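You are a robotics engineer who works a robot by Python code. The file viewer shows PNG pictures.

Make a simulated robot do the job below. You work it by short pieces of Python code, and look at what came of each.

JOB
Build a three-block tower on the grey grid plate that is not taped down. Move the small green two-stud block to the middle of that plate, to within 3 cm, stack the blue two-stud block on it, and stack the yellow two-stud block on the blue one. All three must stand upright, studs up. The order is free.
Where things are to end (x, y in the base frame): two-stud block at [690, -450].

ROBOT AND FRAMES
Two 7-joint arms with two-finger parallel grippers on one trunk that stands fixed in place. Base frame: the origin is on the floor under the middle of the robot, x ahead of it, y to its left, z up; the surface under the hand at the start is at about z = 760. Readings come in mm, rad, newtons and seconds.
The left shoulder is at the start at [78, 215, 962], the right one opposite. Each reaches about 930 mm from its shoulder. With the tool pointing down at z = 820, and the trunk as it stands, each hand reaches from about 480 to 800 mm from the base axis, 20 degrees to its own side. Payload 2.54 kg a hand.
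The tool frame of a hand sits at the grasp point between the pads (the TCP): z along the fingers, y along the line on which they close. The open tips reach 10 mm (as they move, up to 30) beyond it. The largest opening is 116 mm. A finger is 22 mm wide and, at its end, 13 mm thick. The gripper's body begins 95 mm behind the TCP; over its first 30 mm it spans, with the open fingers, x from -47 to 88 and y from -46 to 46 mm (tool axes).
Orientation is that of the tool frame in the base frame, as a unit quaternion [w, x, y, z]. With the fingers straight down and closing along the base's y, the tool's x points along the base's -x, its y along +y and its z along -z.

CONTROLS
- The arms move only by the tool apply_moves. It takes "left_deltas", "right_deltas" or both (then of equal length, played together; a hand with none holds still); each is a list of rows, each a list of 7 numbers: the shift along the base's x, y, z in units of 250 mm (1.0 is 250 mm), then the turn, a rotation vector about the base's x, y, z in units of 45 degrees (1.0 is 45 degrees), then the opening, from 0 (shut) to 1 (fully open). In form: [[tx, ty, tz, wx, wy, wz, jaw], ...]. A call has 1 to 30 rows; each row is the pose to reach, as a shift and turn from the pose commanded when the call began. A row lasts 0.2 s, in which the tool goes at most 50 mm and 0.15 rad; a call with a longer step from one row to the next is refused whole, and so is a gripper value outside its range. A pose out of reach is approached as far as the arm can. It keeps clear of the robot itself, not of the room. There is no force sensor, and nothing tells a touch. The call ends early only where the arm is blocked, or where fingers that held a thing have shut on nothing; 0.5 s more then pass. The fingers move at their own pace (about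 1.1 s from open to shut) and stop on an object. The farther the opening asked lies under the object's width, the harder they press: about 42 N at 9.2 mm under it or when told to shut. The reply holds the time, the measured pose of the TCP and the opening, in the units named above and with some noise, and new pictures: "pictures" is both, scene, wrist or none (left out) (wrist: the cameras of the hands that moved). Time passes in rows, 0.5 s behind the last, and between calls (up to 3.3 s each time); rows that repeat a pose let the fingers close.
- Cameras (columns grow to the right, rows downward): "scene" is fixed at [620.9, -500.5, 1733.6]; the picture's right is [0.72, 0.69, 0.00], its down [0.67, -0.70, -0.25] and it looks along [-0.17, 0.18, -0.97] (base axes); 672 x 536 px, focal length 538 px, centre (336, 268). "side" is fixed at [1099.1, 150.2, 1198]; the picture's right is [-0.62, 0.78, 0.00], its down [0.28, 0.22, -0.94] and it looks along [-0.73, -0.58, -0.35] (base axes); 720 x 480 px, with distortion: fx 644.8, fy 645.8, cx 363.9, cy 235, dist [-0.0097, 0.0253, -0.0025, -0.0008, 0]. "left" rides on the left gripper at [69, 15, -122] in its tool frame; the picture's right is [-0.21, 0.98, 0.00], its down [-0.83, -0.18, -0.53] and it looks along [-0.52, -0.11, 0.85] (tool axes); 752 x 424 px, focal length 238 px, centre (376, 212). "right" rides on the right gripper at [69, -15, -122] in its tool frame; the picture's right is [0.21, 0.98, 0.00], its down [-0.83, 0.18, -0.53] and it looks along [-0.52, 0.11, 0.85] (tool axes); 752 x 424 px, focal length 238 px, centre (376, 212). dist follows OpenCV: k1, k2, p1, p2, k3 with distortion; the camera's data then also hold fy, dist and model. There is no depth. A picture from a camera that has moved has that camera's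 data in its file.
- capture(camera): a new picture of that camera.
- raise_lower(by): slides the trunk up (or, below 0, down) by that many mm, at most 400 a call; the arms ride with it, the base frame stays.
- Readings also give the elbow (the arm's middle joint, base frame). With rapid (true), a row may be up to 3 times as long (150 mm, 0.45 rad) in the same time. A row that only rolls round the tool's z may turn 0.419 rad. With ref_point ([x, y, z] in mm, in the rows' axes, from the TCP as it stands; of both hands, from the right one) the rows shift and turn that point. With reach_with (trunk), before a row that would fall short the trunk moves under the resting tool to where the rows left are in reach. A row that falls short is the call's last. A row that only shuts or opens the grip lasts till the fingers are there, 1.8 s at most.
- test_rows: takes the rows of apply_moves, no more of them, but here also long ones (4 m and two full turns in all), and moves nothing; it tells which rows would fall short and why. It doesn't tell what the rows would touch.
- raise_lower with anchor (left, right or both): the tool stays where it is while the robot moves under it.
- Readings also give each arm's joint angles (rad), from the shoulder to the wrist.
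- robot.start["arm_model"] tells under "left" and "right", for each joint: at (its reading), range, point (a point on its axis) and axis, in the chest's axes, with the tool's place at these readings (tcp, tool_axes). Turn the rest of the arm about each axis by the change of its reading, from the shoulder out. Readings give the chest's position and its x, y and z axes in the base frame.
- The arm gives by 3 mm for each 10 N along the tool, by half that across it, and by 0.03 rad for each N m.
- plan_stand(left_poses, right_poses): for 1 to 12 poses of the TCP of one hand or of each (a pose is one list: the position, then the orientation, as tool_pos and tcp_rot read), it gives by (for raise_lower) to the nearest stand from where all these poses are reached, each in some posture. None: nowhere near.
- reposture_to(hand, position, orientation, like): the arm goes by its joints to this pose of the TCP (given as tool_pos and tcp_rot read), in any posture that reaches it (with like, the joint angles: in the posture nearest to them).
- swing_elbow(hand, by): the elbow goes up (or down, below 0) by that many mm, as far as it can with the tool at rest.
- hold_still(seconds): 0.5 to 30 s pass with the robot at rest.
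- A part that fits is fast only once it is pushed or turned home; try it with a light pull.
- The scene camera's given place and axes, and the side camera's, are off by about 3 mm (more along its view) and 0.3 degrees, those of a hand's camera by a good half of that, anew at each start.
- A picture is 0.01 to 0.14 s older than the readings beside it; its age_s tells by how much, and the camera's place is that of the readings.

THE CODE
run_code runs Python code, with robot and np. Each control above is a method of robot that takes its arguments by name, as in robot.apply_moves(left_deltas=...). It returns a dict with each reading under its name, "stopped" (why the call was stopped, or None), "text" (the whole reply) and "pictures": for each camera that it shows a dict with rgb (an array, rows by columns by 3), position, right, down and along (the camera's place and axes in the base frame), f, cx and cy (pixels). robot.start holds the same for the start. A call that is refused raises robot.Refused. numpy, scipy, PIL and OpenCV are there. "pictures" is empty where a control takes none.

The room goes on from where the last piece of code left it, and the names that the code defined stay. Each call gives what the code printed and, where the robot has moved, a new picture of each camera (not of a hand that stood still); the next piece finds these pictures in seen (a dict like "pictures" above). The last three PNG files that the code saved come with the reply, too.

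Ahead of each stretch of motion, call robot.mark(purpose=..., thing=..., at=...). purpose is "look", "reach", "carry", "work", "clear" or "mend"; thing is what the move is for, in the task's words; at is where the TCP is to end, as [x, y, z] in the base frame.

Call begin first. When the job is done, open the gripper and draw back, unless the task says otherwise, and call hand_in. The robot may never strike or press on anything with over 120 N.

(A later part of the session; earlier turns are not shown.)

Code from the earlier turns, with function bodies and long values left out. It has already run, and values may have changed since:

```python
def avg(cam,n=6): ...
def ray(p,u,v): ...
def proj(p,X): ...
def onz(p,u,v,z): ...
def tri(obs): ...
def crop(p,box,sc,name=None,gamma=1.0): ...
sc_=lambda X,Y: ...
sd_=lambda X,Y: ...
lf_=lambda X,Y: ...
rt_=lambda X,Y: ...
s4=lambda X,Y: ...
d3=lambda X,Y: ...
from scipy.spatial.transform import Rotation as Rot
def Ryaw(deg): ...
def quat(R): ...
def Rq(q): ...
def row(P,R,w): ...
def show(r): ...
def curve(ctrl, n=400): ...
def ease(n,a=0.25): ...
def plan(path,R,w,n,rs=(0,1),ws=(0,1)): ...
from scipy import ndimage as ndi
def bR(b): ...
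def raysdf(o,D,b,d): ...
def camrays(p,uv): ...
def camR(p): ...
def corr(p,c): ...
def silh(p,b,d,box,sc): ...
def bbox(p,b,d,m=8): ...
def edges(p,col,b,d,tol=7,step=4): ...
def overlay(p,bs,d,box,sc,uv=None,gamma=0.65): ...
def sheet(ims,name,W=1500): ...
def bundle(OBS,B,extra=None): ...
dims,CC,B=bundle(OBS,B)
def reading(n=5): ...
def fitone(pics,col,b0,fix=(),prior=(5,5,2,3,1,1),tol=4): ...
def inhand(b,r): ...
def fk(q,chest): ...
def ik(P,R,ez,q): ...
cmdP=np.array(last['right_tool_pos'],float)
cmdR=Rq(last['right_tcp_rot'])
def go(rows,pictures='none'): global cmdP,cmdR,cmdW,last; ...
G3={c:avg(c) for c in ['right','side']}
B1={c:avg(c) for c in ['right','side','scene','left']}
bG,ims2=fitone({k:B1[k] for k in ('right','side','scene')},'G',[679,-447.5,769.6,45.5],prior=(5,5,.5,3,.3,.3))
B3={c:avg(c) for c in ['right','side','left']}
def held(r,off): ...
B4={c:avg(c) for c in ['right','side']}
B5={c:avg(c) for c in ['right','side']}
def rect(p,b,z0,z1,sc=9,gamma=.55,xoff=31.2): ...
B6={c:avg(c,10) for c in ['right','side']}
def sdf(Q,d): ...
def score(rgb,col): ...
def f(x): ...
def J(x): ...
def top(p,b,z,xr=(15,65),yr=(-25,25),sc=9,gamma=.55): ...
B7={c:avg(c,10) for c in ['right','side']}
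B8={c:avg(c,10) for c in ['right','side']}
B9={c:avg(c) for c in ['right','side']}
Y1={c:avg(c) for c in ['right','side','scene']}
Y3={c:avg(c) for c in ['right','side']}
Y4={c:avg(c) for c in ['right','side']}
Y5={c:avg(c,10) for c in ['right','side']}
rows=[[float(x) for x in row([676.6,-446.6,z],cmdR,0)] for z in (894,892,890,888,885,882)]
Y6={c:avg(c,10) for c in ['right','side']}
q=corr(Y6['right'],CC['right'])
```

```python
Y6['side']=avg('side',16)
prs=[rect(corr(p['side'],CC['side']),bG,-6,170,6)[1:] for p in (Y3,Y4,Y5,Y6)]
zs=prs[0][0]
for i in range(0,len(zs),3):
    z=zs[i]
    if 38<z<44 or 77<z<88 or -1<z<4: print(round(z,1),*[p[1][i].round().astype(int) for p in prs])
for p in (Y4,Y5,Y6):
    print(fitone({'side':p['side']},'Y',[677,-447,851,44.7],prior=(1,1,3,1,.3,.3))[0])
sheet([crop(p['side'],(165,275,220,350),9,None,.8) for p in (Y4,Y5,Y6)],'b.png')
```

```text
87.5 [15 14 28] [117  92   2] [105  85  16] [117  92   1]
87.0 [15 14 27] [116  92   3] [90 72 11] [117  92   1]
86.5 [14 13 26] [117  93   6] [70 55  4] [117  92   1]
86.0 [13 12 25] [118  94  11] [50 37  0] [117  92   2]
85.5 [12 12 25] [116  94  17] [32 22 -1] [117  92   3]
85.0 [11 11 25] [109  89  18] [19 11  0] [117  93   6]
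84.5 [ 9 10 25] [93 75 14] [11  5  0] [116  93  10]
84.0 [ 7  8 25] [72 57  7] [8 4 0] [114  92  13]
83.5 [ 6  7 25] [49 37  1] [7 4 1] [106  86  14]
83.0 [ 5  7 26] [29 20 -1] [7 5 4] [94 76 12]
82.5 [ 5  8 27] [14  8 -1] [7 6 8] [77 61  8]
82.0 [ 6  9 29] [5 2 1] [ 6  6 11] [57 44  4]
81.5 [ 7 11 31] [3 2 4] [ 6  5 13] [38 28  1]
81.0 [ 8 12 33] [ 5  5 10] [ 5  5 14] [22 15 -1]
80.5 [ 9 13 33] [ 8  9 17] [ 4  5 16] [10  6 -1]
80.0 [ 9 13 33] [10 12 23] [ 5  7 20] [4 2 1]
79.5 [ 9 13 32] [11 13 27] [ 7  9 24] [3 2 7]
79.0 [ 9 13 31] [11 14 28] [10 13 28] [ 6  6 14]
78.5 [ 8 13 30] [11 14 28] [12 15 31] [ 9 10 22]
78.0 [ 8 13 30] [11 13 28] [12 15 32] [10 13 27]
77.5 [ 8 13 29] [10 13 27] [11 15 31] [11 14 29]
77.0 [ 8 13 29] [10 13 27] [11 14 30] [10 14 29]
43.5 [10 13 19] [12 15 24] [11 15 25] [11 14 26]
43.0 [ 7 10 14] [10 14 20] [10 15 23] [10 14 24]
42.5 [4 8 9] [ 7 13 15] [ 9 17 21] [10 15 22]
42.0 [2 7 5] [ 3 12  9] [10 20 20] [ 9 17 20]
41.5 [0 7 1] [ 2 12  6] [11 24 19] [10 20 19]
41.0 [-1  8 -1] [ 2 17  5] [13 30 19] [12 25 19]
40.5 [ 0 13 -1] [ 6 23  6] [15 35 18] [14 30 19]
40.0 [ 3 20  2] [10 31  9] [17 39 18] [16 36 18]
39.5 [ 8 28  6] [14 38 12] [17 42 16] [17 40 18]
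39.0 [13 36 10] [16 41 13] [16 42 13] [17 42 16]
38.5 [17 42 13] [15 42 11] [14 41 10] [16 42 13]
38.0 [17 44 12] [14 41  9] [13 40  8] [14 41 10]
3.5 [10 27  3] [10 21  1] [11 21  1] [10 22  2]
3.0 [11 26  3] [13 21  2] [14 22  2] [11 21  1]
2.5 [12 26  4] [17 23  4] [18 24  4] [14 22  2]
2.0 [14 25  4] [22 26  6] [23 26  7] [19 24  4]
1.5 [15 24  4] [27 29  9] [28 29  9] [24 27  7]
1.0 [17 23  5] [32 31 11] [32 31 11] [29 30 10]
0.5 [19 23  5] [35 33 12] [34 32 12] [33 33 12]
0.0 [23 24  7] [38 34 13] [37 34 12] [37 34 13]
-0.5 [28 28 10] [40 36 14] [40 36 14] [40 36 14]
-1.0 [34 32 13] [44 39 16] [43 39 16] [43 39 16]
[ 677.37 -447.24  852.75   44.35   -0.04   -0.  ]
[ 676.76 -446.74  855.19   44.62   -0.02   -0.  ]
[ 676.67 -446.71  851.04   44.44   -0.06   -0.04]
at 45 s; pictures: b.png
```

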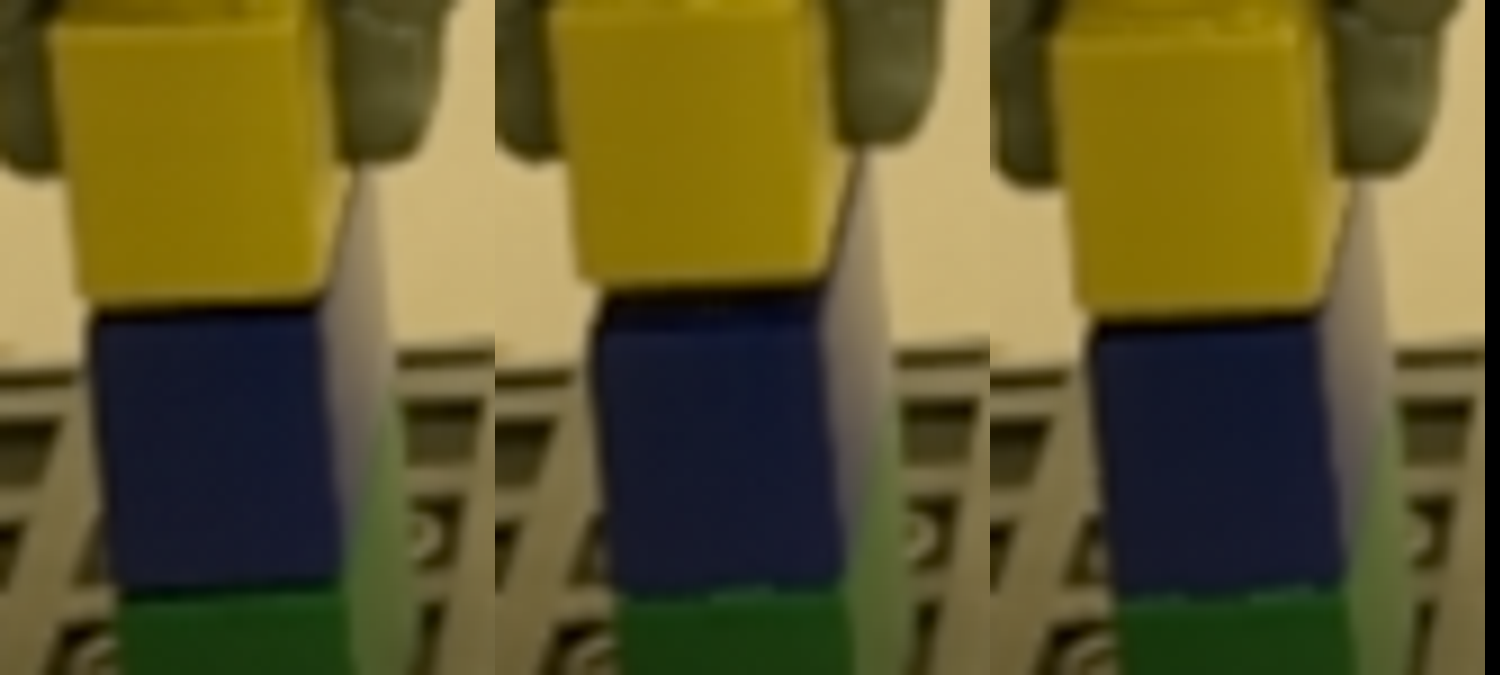

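```python
def vprof(p,z0,z1,xoff=31.2):
    p=corr(p,CC['side']);Rb=bR(bG[:4]);ys=np.arange(-24,30,.1);zs=np.arange(z0,z1,.5)
    Y,Z=np.meshgrid(ys,zs);X=np.c_[np.full(Y.size,xoff),Y.ravel(),Z.ravel()]@Rb.T+bG[:3];uv=proj(p,X)-.5
    a=np.stack([ndi.map_coordinates(np.asarray(p['rgb'],float)[...,i],[uv[:,1],uv[:,0]],order=3) for i in range(3)],-1).reshape(*Y.shape,3)
    return ys,a.mean(0)@[.299,.587,.114]
def pk(ys,l,a,b,sg):
    g=sg*ndi.gaussian_filter1d(l,4,order=1);m=(ys>a)&(ys<b);return round(float(ys[m][g[m].argmax()]),2)
for nm,p in dict(G3=G3,B1=B1,B3=B3,B4=B4,B5=B5,B6=B6,B7=B7,B8=B8,B9=B9,Y1=Y1,Y3=Y3,Y4=Y4,Y5=Y5,Y6=Y6).items():
    out=[]
    for z0,z1 in ((5,20),(22,36),(50,62),(64,77),(88,99)):
        ys,l=vprof(p['side'],z0,z1);out.append((pk(ys,l,-19,-12,-1),pk(ys,l,12,18.5,1)))
    print(nm,out)
ims=[]
for p,z in ((B5,41),(B9,41),(Y4,82),(Y6,81)):
    ims.append(top(corr(p['right'],CC['right']),bG,z,xr=(20,45),yr=(-24,22),sc=16))
sheet(ims,'a.png')
```

```text
G3 [(-17.4, 16.3), (-13.7, 16.4), (-17.8, 13.3), (-17.5, 18.4), (-13.4, 18.1)]
B1 [(-15.1, 16.1), (-14.7, 15.7), (-15.3, 13.7), (-12.1, 18.4), (-17.3, 12.0)]
B3 [(-15.1, 16.1), (-14.7, 15.7), (-15.3, 13.6), (-15.5, 18.4), (-15.4, 14.9)]
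B4 [(-15.3, 15.9), (-14.9, 15.4), (-15.2, 15.6), (-15.0, 15.5), (-17.4, 18.4)]
B5 [(-15.4, 15.9), (-15.0, 15.5), (-15.0, 15.7), (-14.6, 15.8), (-17.1, 13.2)]
B6 [(-15.3, 16.0), (-14.9, 15.5), (-15.2, 15.3), (-15.1, 15.5), (-17.2, 18.4)]
B7 [(-18.2, 15.7), (-15.0, 15.4), (-15.1, 15.6), (-14.8, 15.7), (-17.1, 18.4)]
B8 [(-15.2, 16.0), (-14.9, 15.6), (-15.2, 15.4), (-15.0, 15.4), (-17.4, 17.6)]
B9 [(-14.2, 16.6), (-14.4, 16.4), (-14.6, 16.1), (-14.3, 16.2), (-12.1, 18.4)]
Y1 [(-14.2, 16.6), (-14.4, 16.3), (-14.5, 16.1), (-14.3, 16.1), (-12.1, 18.4)]
Y3 [(-14.3, 16.6), (-14.4, 16.3), (-14.5, 16.1), (-14.4, 16.1), (-12.1, 18.4)]
Y4 [(-14.3, 16.7), (-14.2, 16.4), (-13.9, 16.4), (-13.8, 16.6), (-13.9, 16.4)]
Y5 [(-16.1, 17.2), (-13.7, 17.1), (-13.3, 17.1), (-13.1, 17.1), (-13.1, 16.8)]
Y6 [(-15.6, 18.0), (-12.8, 17.9), (-12.6, 17.7), (-12.6, 17.5), (-12.9, 17.6)]
at 45 s; pictures: a.png
```

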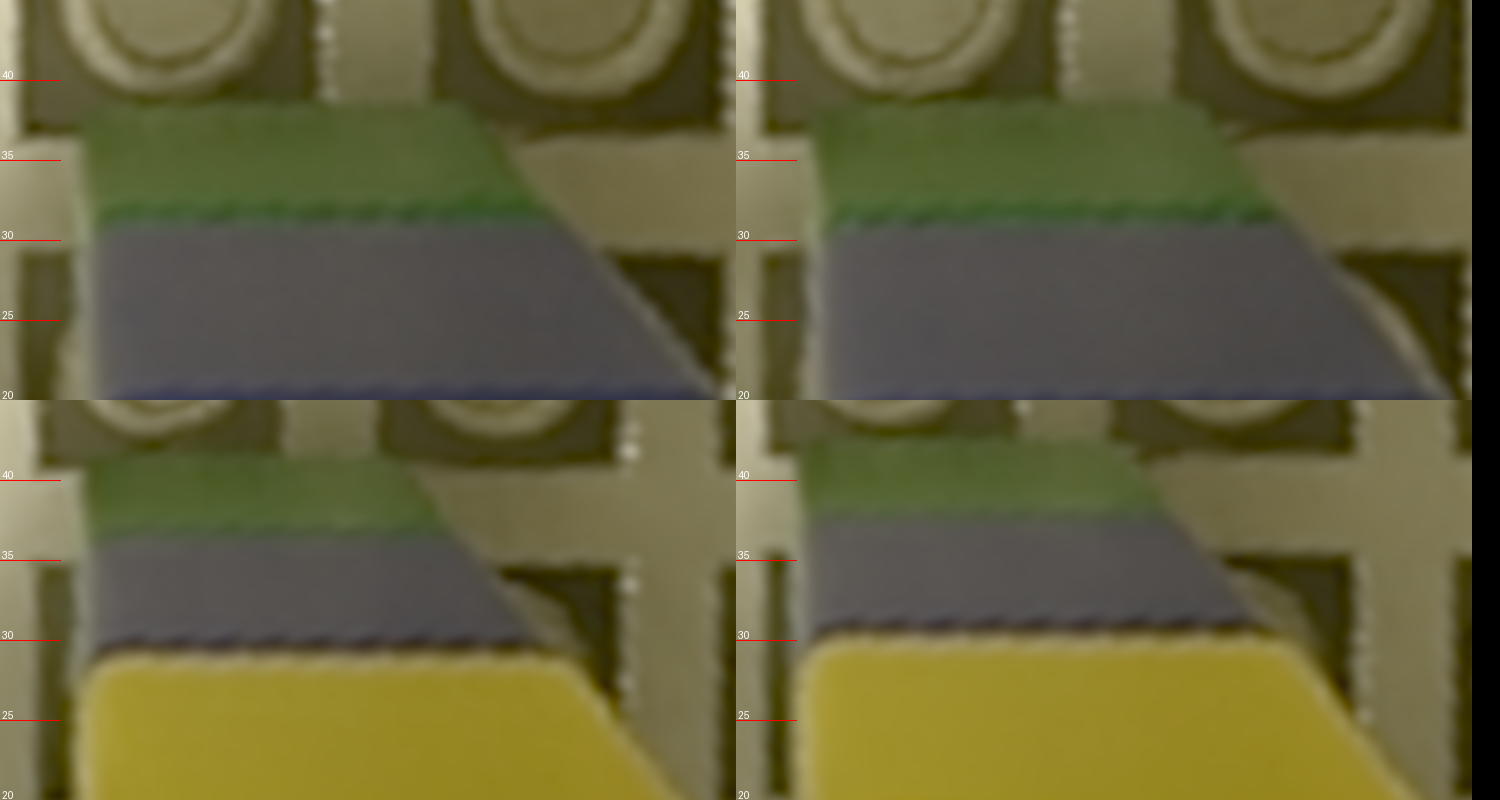

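```python
robot.mark(purpose='work',thing='yellow two-stud block',at=[676,-447,894])
rows=[[float(x) for x in row([676.2,-446.4,z],cmdR,0)] for z in (881,884,888,891.5,893.5)]
go(rows)
Y7={c:avg(c,10) for c in ['right','side']}; Y7['r']=last
sheet([rect(corr(p['side'],CC['side']),bG,-6,170,6)[0] for p in (Y5,Y6,Y7)],'a.png')
print(fitone({'side':Y7['side']},'Y',[677,-447,853,44.7],prior=(1,1,3,1,.3,.3))[0])
```

```text
None t 46.7 pos [675.5, -445.2, 892.6] rot err deg [-0.34  0.23  0.08] w 31.2 cmd [ 676.2 -446.4  893.5]
 q [-1.066, 2.51, 0.606, 0.838, -0.843, 1.419, -0.841] elbow [335.6, -411.7, 1165.1] chest [47.3, 0.5, 1042.5]
[ 676.69 -446.64  852.67   44.58   -0.08   -0.01]
at 47 s; pictures: scene, side, a.png
```

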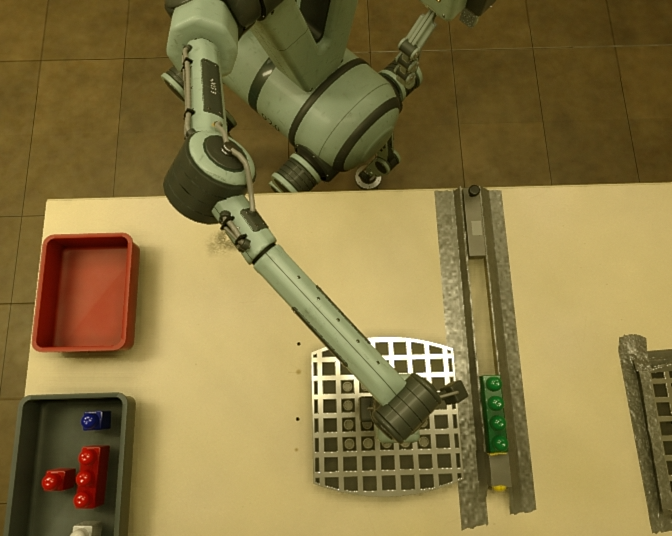

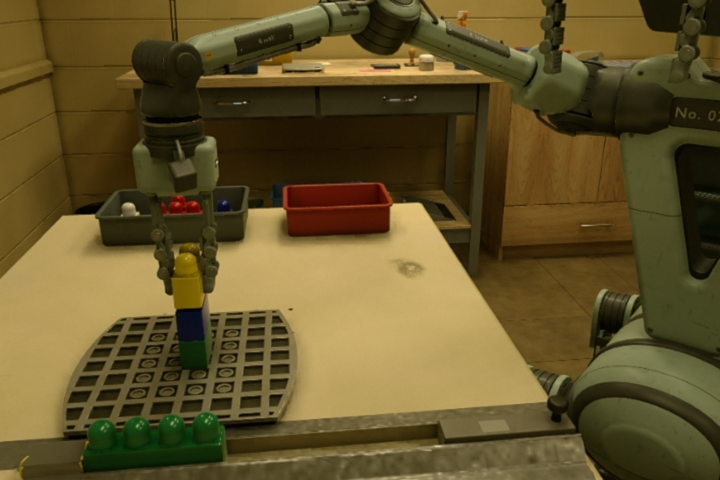

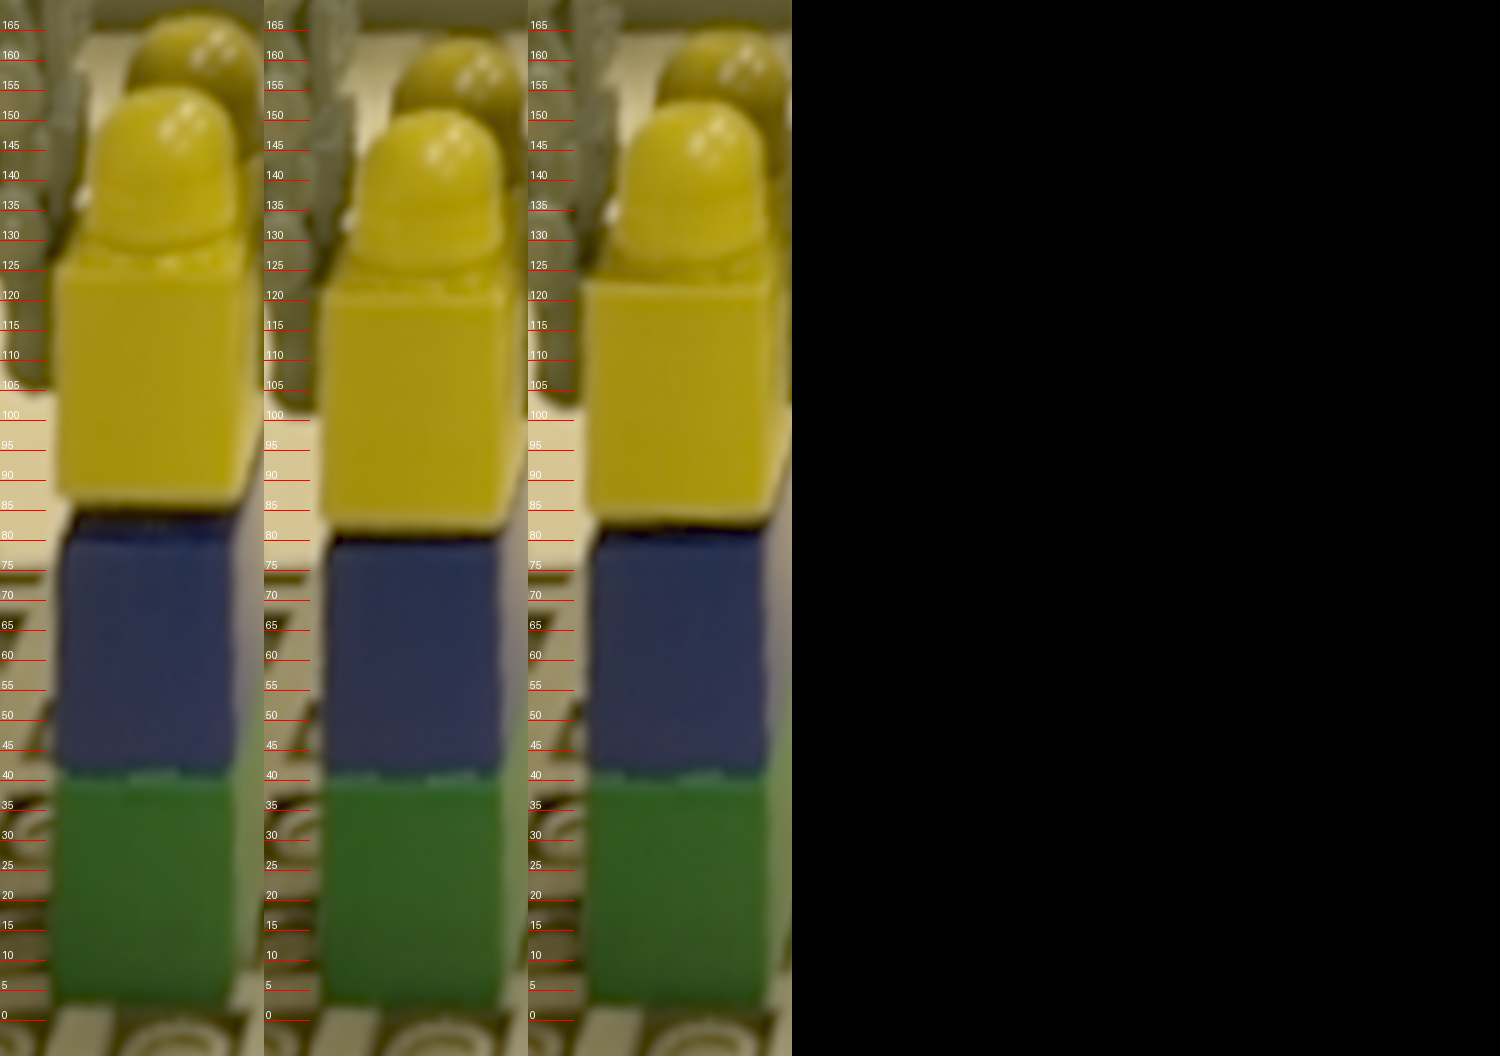

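```python
robot.mark(purpose='work',thing='yellow two-stud block',at=[676.5,-446.3,951])
rows=[[float(x) for x in row([676.2,-446.4,890.3],cmdR,w)] for w in (0,46)]
go(rows)
rows=plan([cmdP,[676.6,-446.2,952]],cmdR,46,5); rows.append(rows[-1][:6]+[0.0])
go(rows)
Y8={c:avg(c,10) for c in ['right','side']}; Y8['r']=last
bY2,ims=fitone({k:Y8[k] for k in ('right','side')},'Y',[677,-446.7,851,44.7],prior=(2,2,3,1,.3,.3));print(bY2,inhand(bY2,last))
sheet([rect(corr(Y8['side'],CC['side']),bG,-6,200,5)[0],rect(corr(Y8['side'],CC['side']),bG,120,200,10,xoff=-1)[0],crop(Y8['right'],(335,95,435,250),6,None,.7)],'a.png')
```

```text
None t 47.5 pos [675.2, -447.8, 890.8] rot err deg [-0.34  0.23  0.08] w 46.0 cmd [ 676.2 -446.4  890.3]
 q [-1.072, 2.51, 0.606, 0.84, -0.841, 1.412, -0.843] elbow [341.6, -414.5, 1163.3] chest [47.2, 0.5, 1042.5]
rows 5 max step 16.2 0.0
None t 50.2 pos [677.1, -446.8, 952.6] rot err deg [-0.34  0.23  0.08] w 0.1 cmd [ 676.6 -446.2  952. ]
 q [-1.014, 2.552, 0.606, 0.744, -0.819, 1.538, -0.88] elbow [339.3, -402.4, 1183.7] chest [47.3, 0.5, 1042.5]
[ 675.97 -446.84  851.28   44.65    0.92    0.18] (array([ -0.1 ,  -0.91, 101.32]), array([1.  , 0.23, 0.63]))
at 50 s; pictures: scene, right, side, a.png
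```

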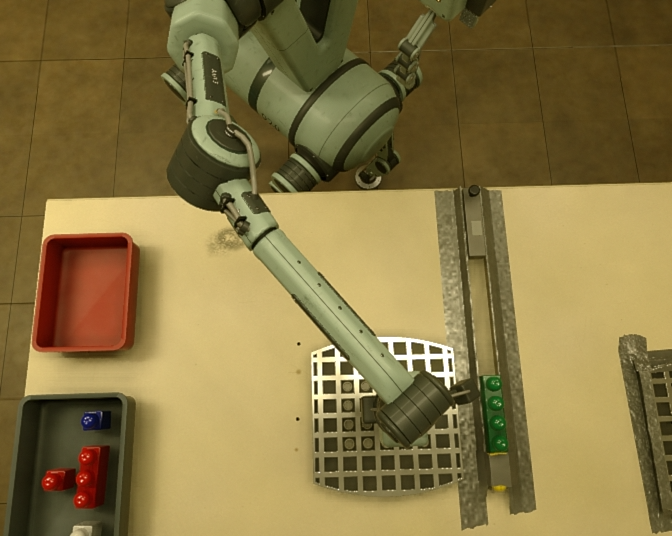

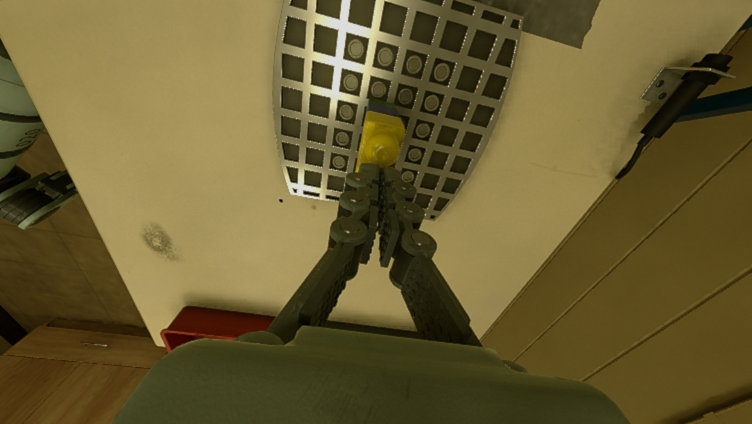

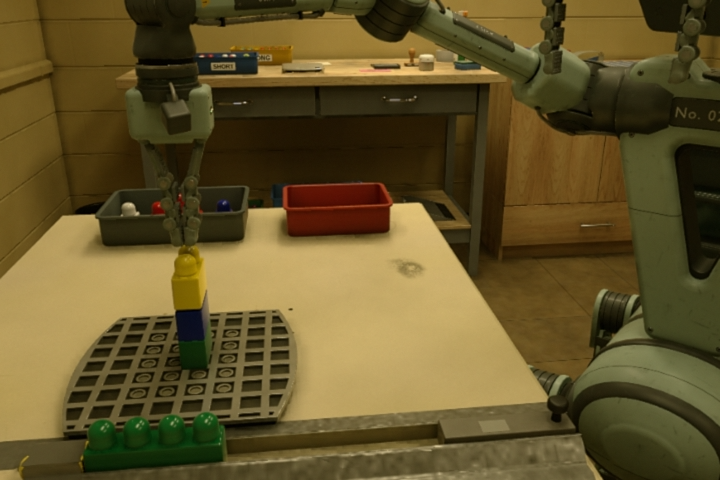

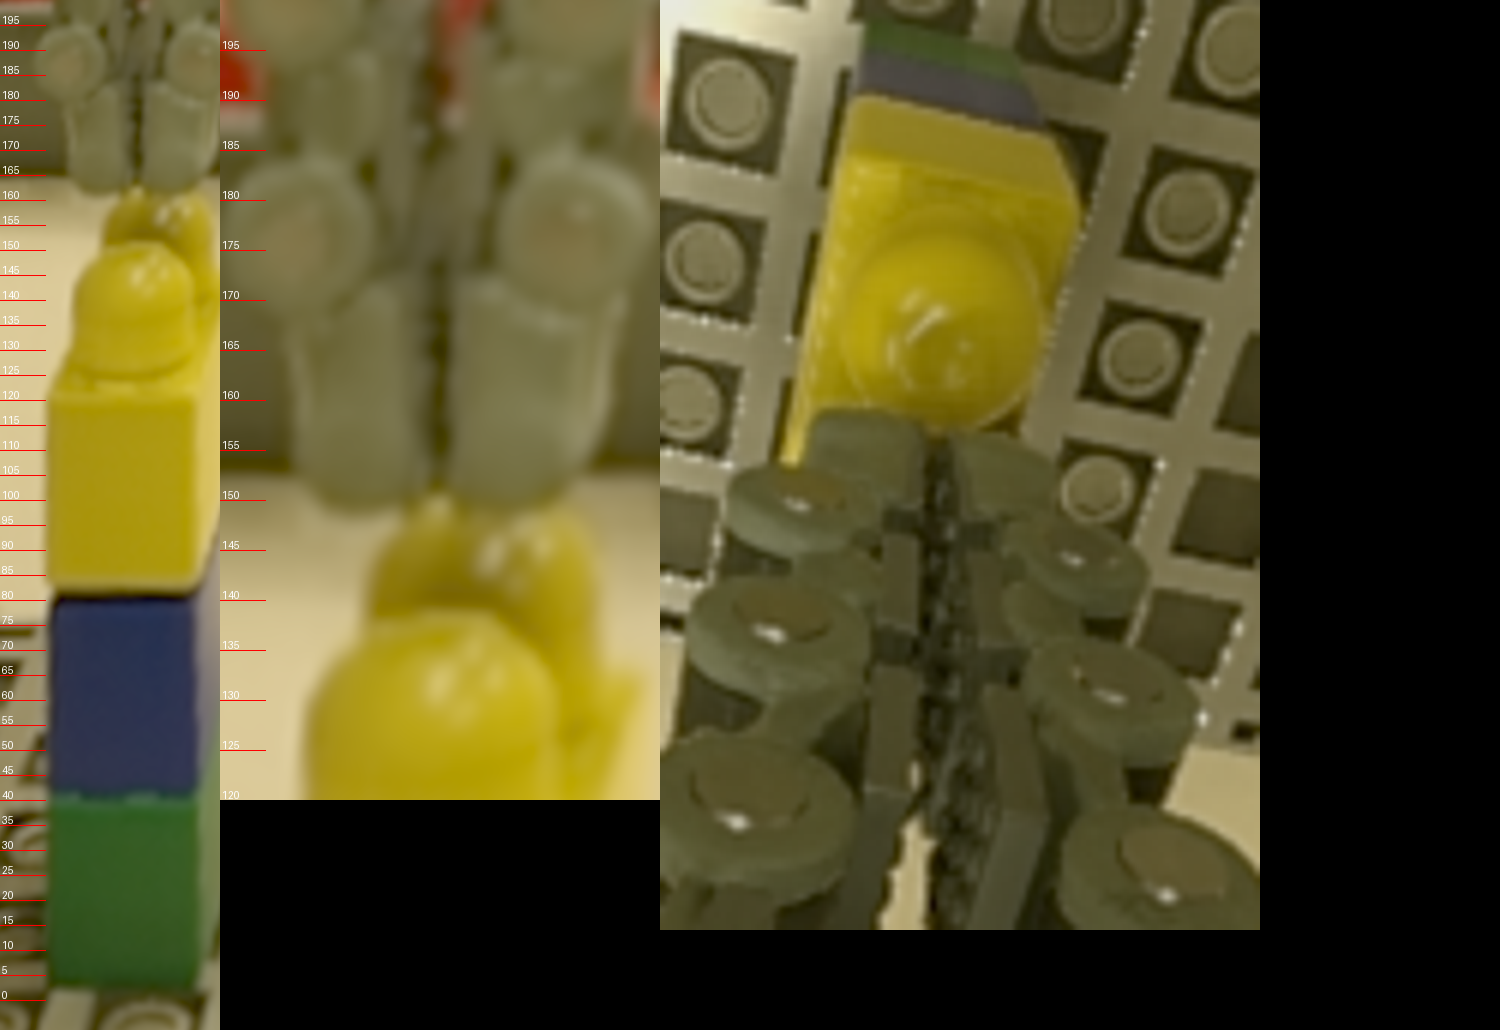

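```python
robot.mark(purpose='work',thing='yellow two-stud block',at=[676.5,-446.3,941])
rows=[[float(x) for x in row([676.8,-446.3,z],cmdR,0)] for z in (948,944.5,941.5,938.5,936,934)]
go(rows)
Y9={c:avg(c,10) for c in ['right','side']}; Y9['r']=last
b,ims=fitone({k:Y9[k] for k in ('side',)},'Y',[676.7,-446.7,850,44.7],prior=(1,1,3,1,.3,.3));print(b)
sheet([rect(corr(p['side'],CC['side']),bG,-6,180,6)[0] for p in (Y8,Y9)]+[crop(Y9['right'],(335,95,435,250),6,None,.7)],'a.png')
```

```text
None t 51.9 pos [676.9, -446.4, 941.9] rot err deg [-0.34 -0.39  0.08] w 0.1 cmd [ 676.8 -446.3  934. ]
 q [-1.018, 2.538, 0.602, 0.773, -0.819, 1.501, -0.869] elbow [337.4, -402.8, 1183.8] chest [48.2, 1.4, 1042.8]
[ 677.25 -447.18  850.83   45.41   -0.08   -0.05]
at 52 s; pictures: scene, right, side, a.png
```

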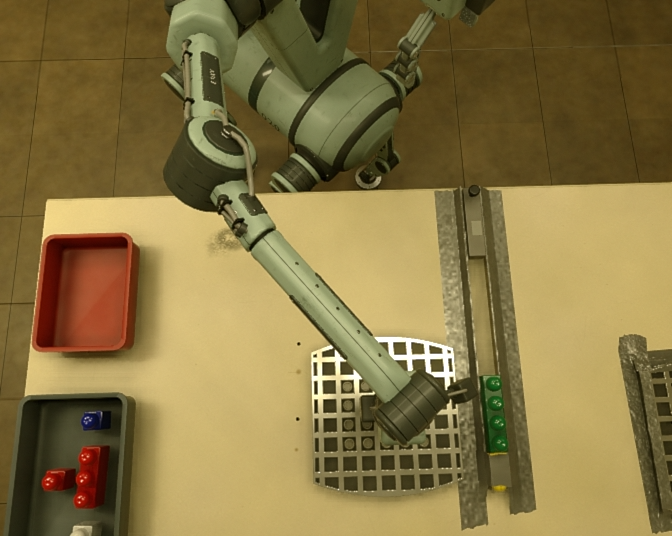

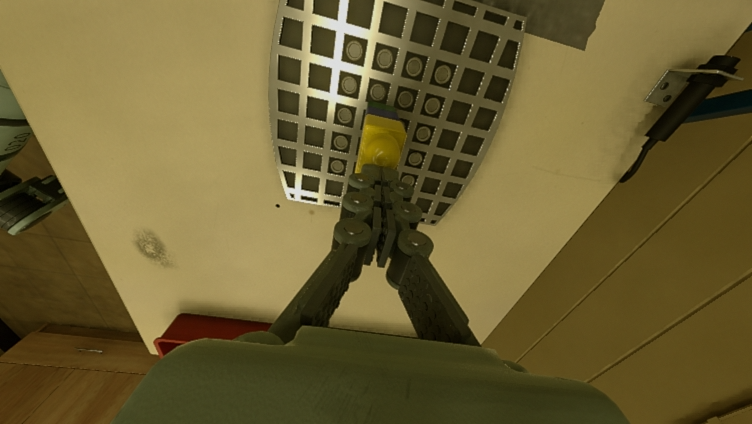

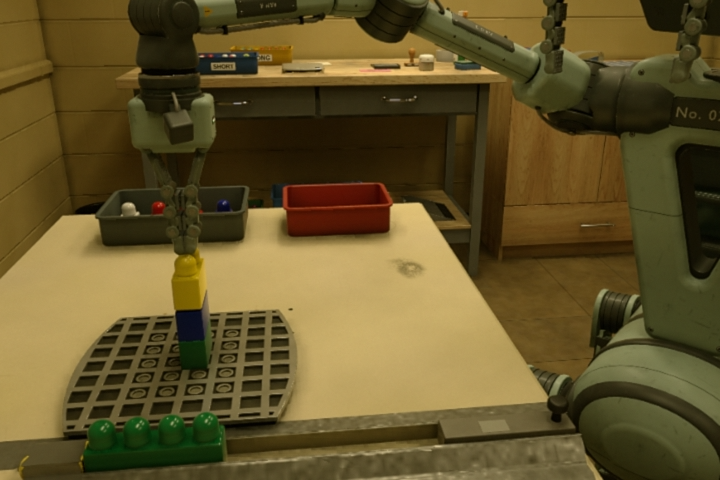

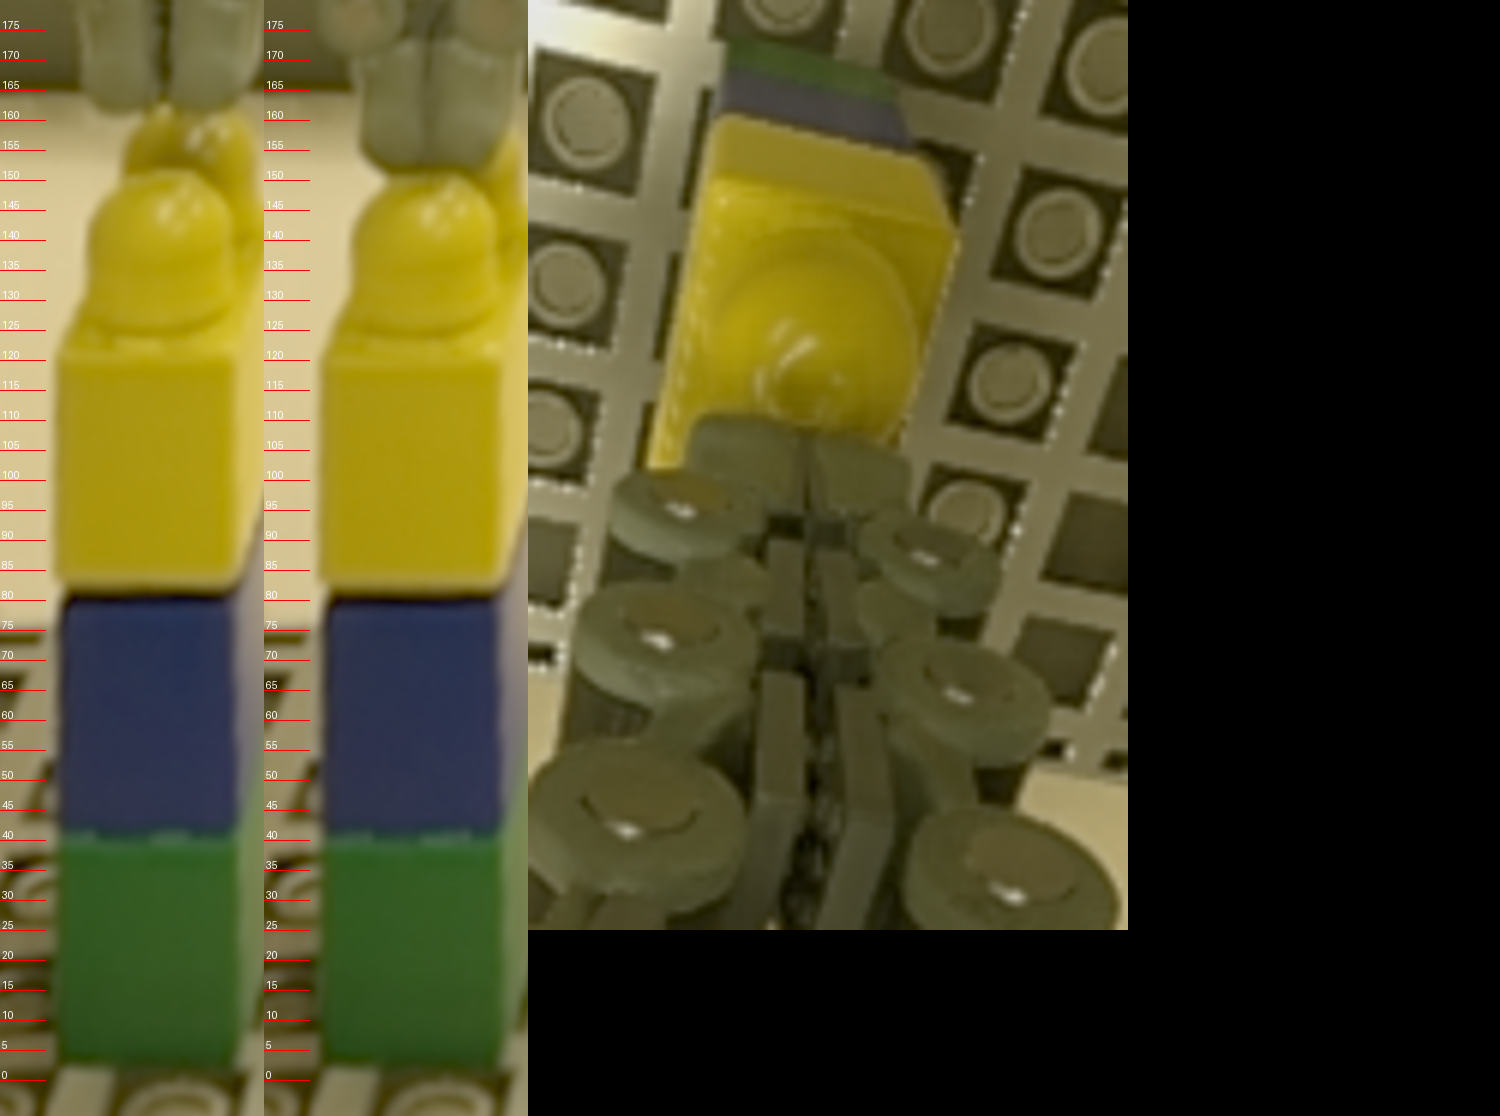

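```python
Y9['side']=avg('side',20);Y9['right']=avg('right',20)
ims=[]
for p,z in ((B1,0),(Y1,42),(Y8,80),(Y9,80)):
    ims.append(rect(corr(p['side'],CC['side']),bG+np.array([0,0,z,0,0,0]),-15,72,8,gamma=.7 if z>50 else .45,xoff=16-(1.3 if z>50 else 0))[0])
sheet(ims,'a.png')
ims=[]
for p,z in ((Y3,41),(Y6,81),(Y8,81),(Y9,81)):
    ims.append(top(corr(p['right'],CC['right']),bG,z,xr=(20,45),yr=(-24,22),sc=16))
sheet(ims,'b.png')
sheet([crop(p['side'],(165,275,220,350),9,None,.8) for p in (Y1,Y8,Y9)],'c.png')
```

```text
at 52 s; pictures: a.png, b.png, c.png
```

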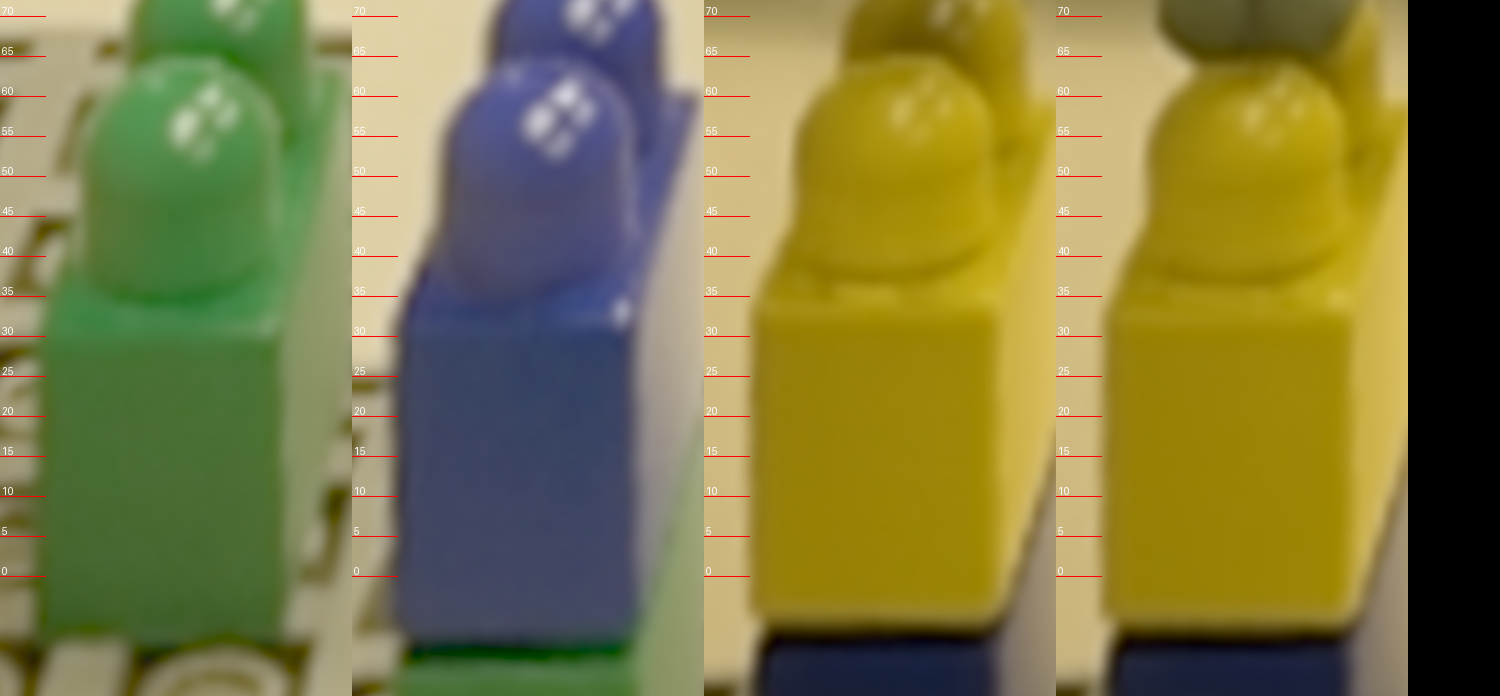

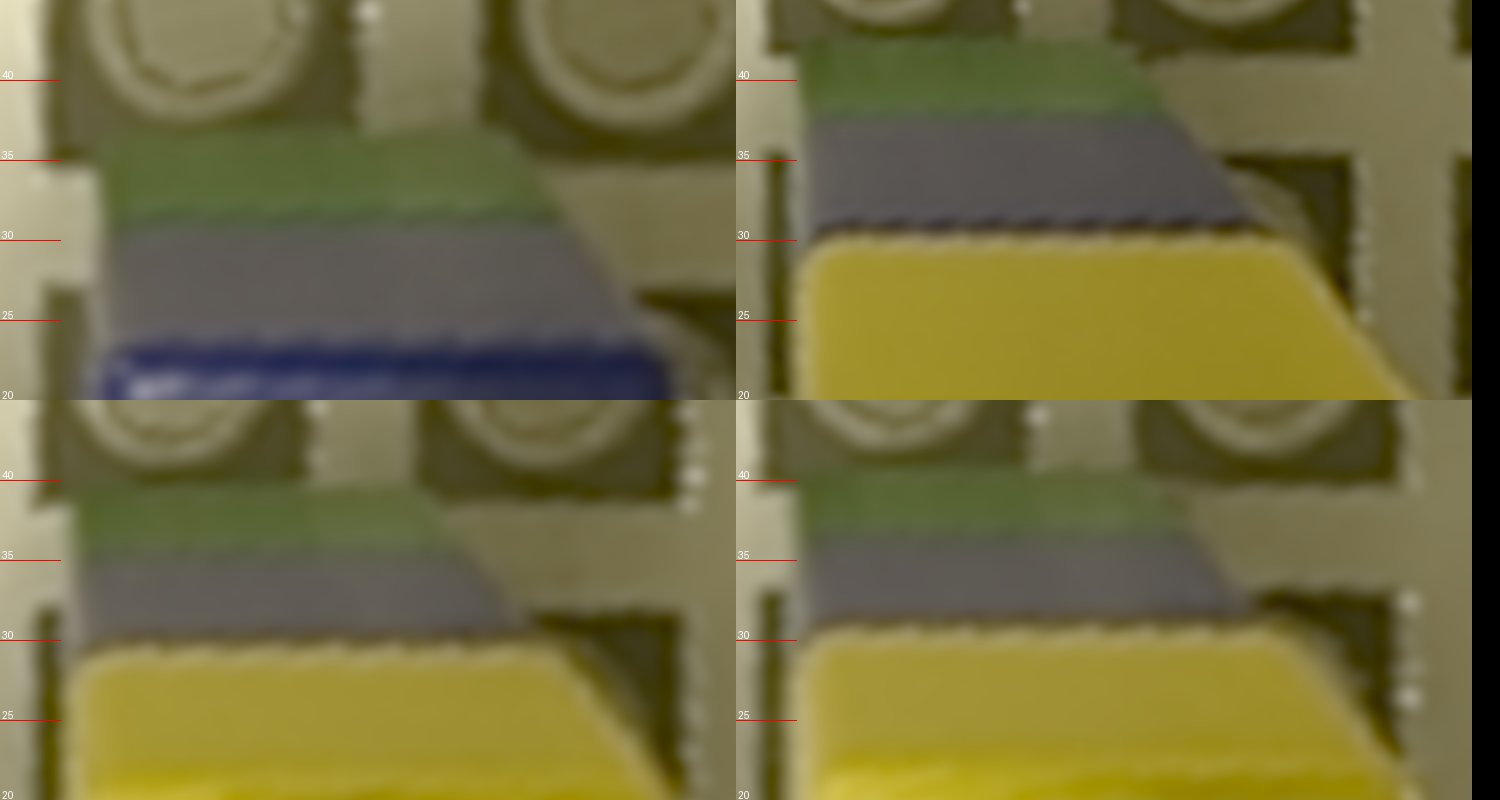

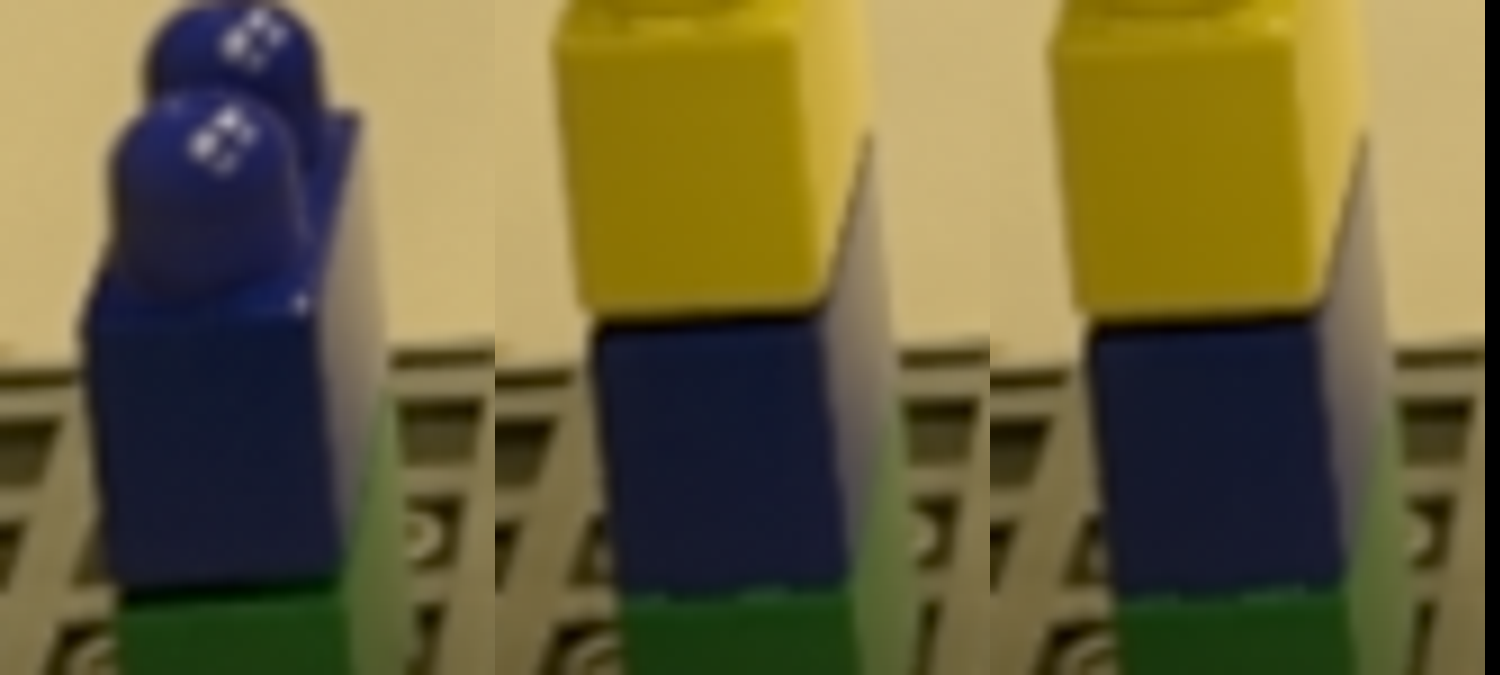

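```python
robot.mark(purpose='work',thing='yellow two-stud block',at=[676.5,-446.3,940])
rows=[[float(x) for x in row([676.8,-446.3,z],cmdR,0)] for z in (932,930.5,929.5,929)]
go(rows)
Y10={c:avg(c,12) for c in ['right','side']}; Y10['r']=last
b,ims=fitone({k:Y10[k] for k in ('side',)},'Y',[676.7,-446.7,850,44.7],prior=(1,1,3,1,.3,.3));print(b)
sheet([rect(corr(p['side'],CC['side']),bG,-6,180,6)[0] for p in (Y8,Y9,Y10)]+[crop(Y10['right'],(335,95,435,250),6,None,.7)],'a.png')
```

```text
None t 52.9 pos [677.2, -445.9, 941.5] rot err deg [-0.1  -0.66 -0.02] w 0.1 cmd [ 676.8 -446.3  929. ]
 q [-1.019, 2.536, 0.602, 0.777, -0.819, 1.494, -0.869] elbow [338.3, -404.9, 1184.0] chest [45.7, 0.8, 1042.7]
[ 677.37 -447.16  850.61   45.51   -0.06   -0.01]
at 53 s; pictures: scene, side, a.png
```

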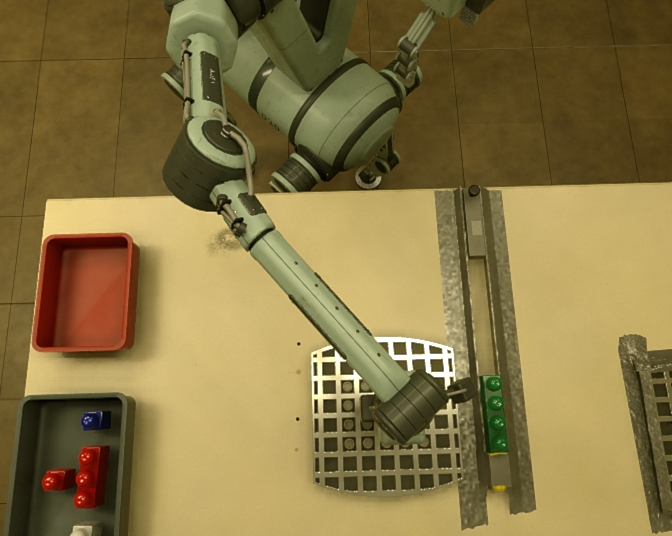

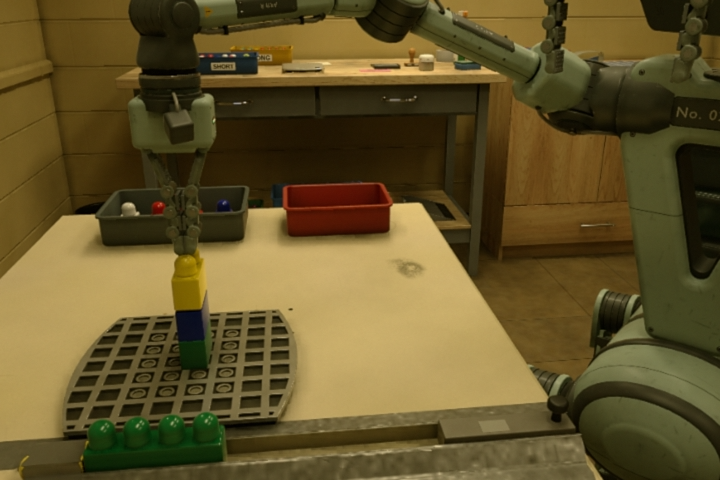

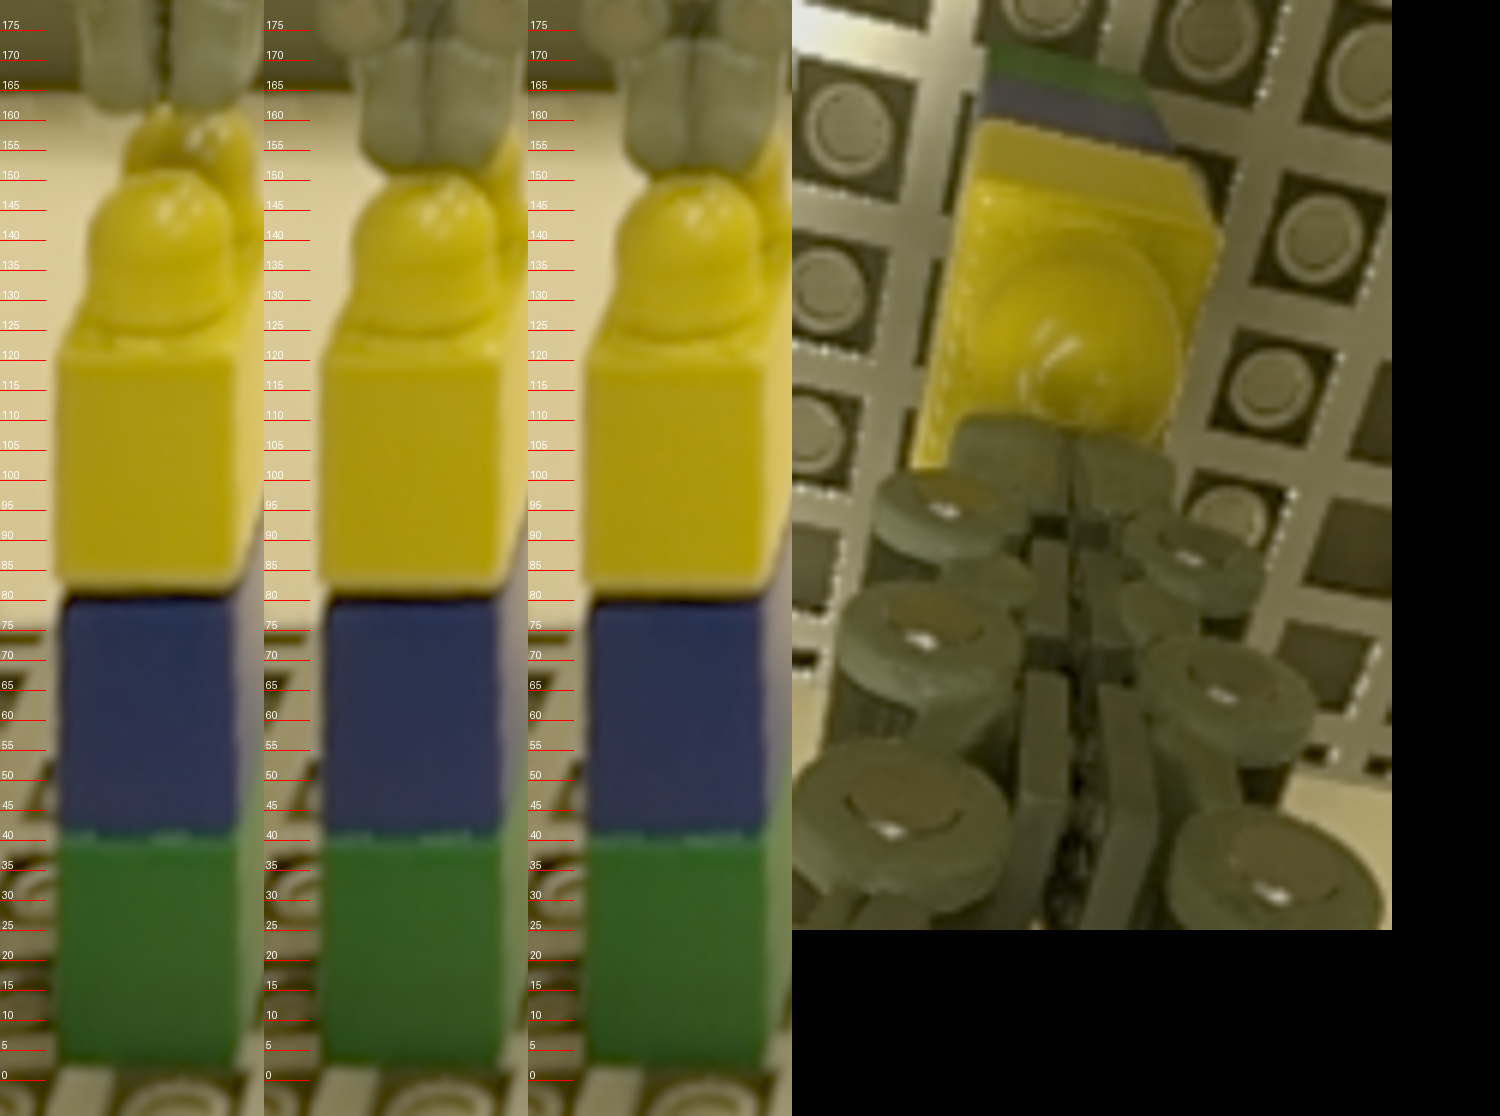

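```python
U=np.array([.7071,.7071,0]);V=np.array([-.7071,.7071,0]);C=np.array([676.8,-446.3,0])
robot.mark(purpose='work',thing='yellow two-stud block',at=[676.5,-446.3,940])
Rl=Rot.from_rotvec(V*np.radians(1.2)).as_matrix()@cmdR; Rnom=cmdR.copy()
seq=[(-1,0,929),(-2,0,929),(-1.6,1.4,929),(-.4,1.9,929),(.9,1.2,929.5),(1.2,0,930),(.7,-1.3,930.5),(-.5,-1.7,931),(-1.6,-1,932),(-1.8,.2,933),(-1,.6,934),(-.7,0,935)]
rows=[[float(x) for x in row(C+a*U+b*V+[0,0,z],Rl,0)] for a,b,z in seq]
go(rows)
Y11={c:avg(c,12) for c in ['right','side']}; Y11['r']=last
b,ims=fitone({k:Y11[k] for k in ('side',)},'Y',[676.7,-446.7,850,44.7],prior=(1,1,3,1,.3,.3));print(b)
sheet([rect(corr(p['side'],CC['side']),bG,-6,180,6)[0] for p in (Y8,Y10,Y11)]+[crop(Y11['right'],(335,95,435,250),6,None,.7)],'a.png')
```

```text
None t 55.6 pos [676.9, -446.9, 941.6] rot err deg [ 0.12 -0.28 -0.02] w 0.1 cmd [ 676.31 -446.79  935.  ]
 q [-1.028, 2.553, 0.595, 0.75, -0.817, 1.518, -0.876] elbow [343.8, -400.9, 1180.9] chest [45.8, 0.3, 1042.1]
[ 677.19 -447.12  851.04   45.63   -0.05    0.02]
at 56 s; pictures: scene, side, a.png
```

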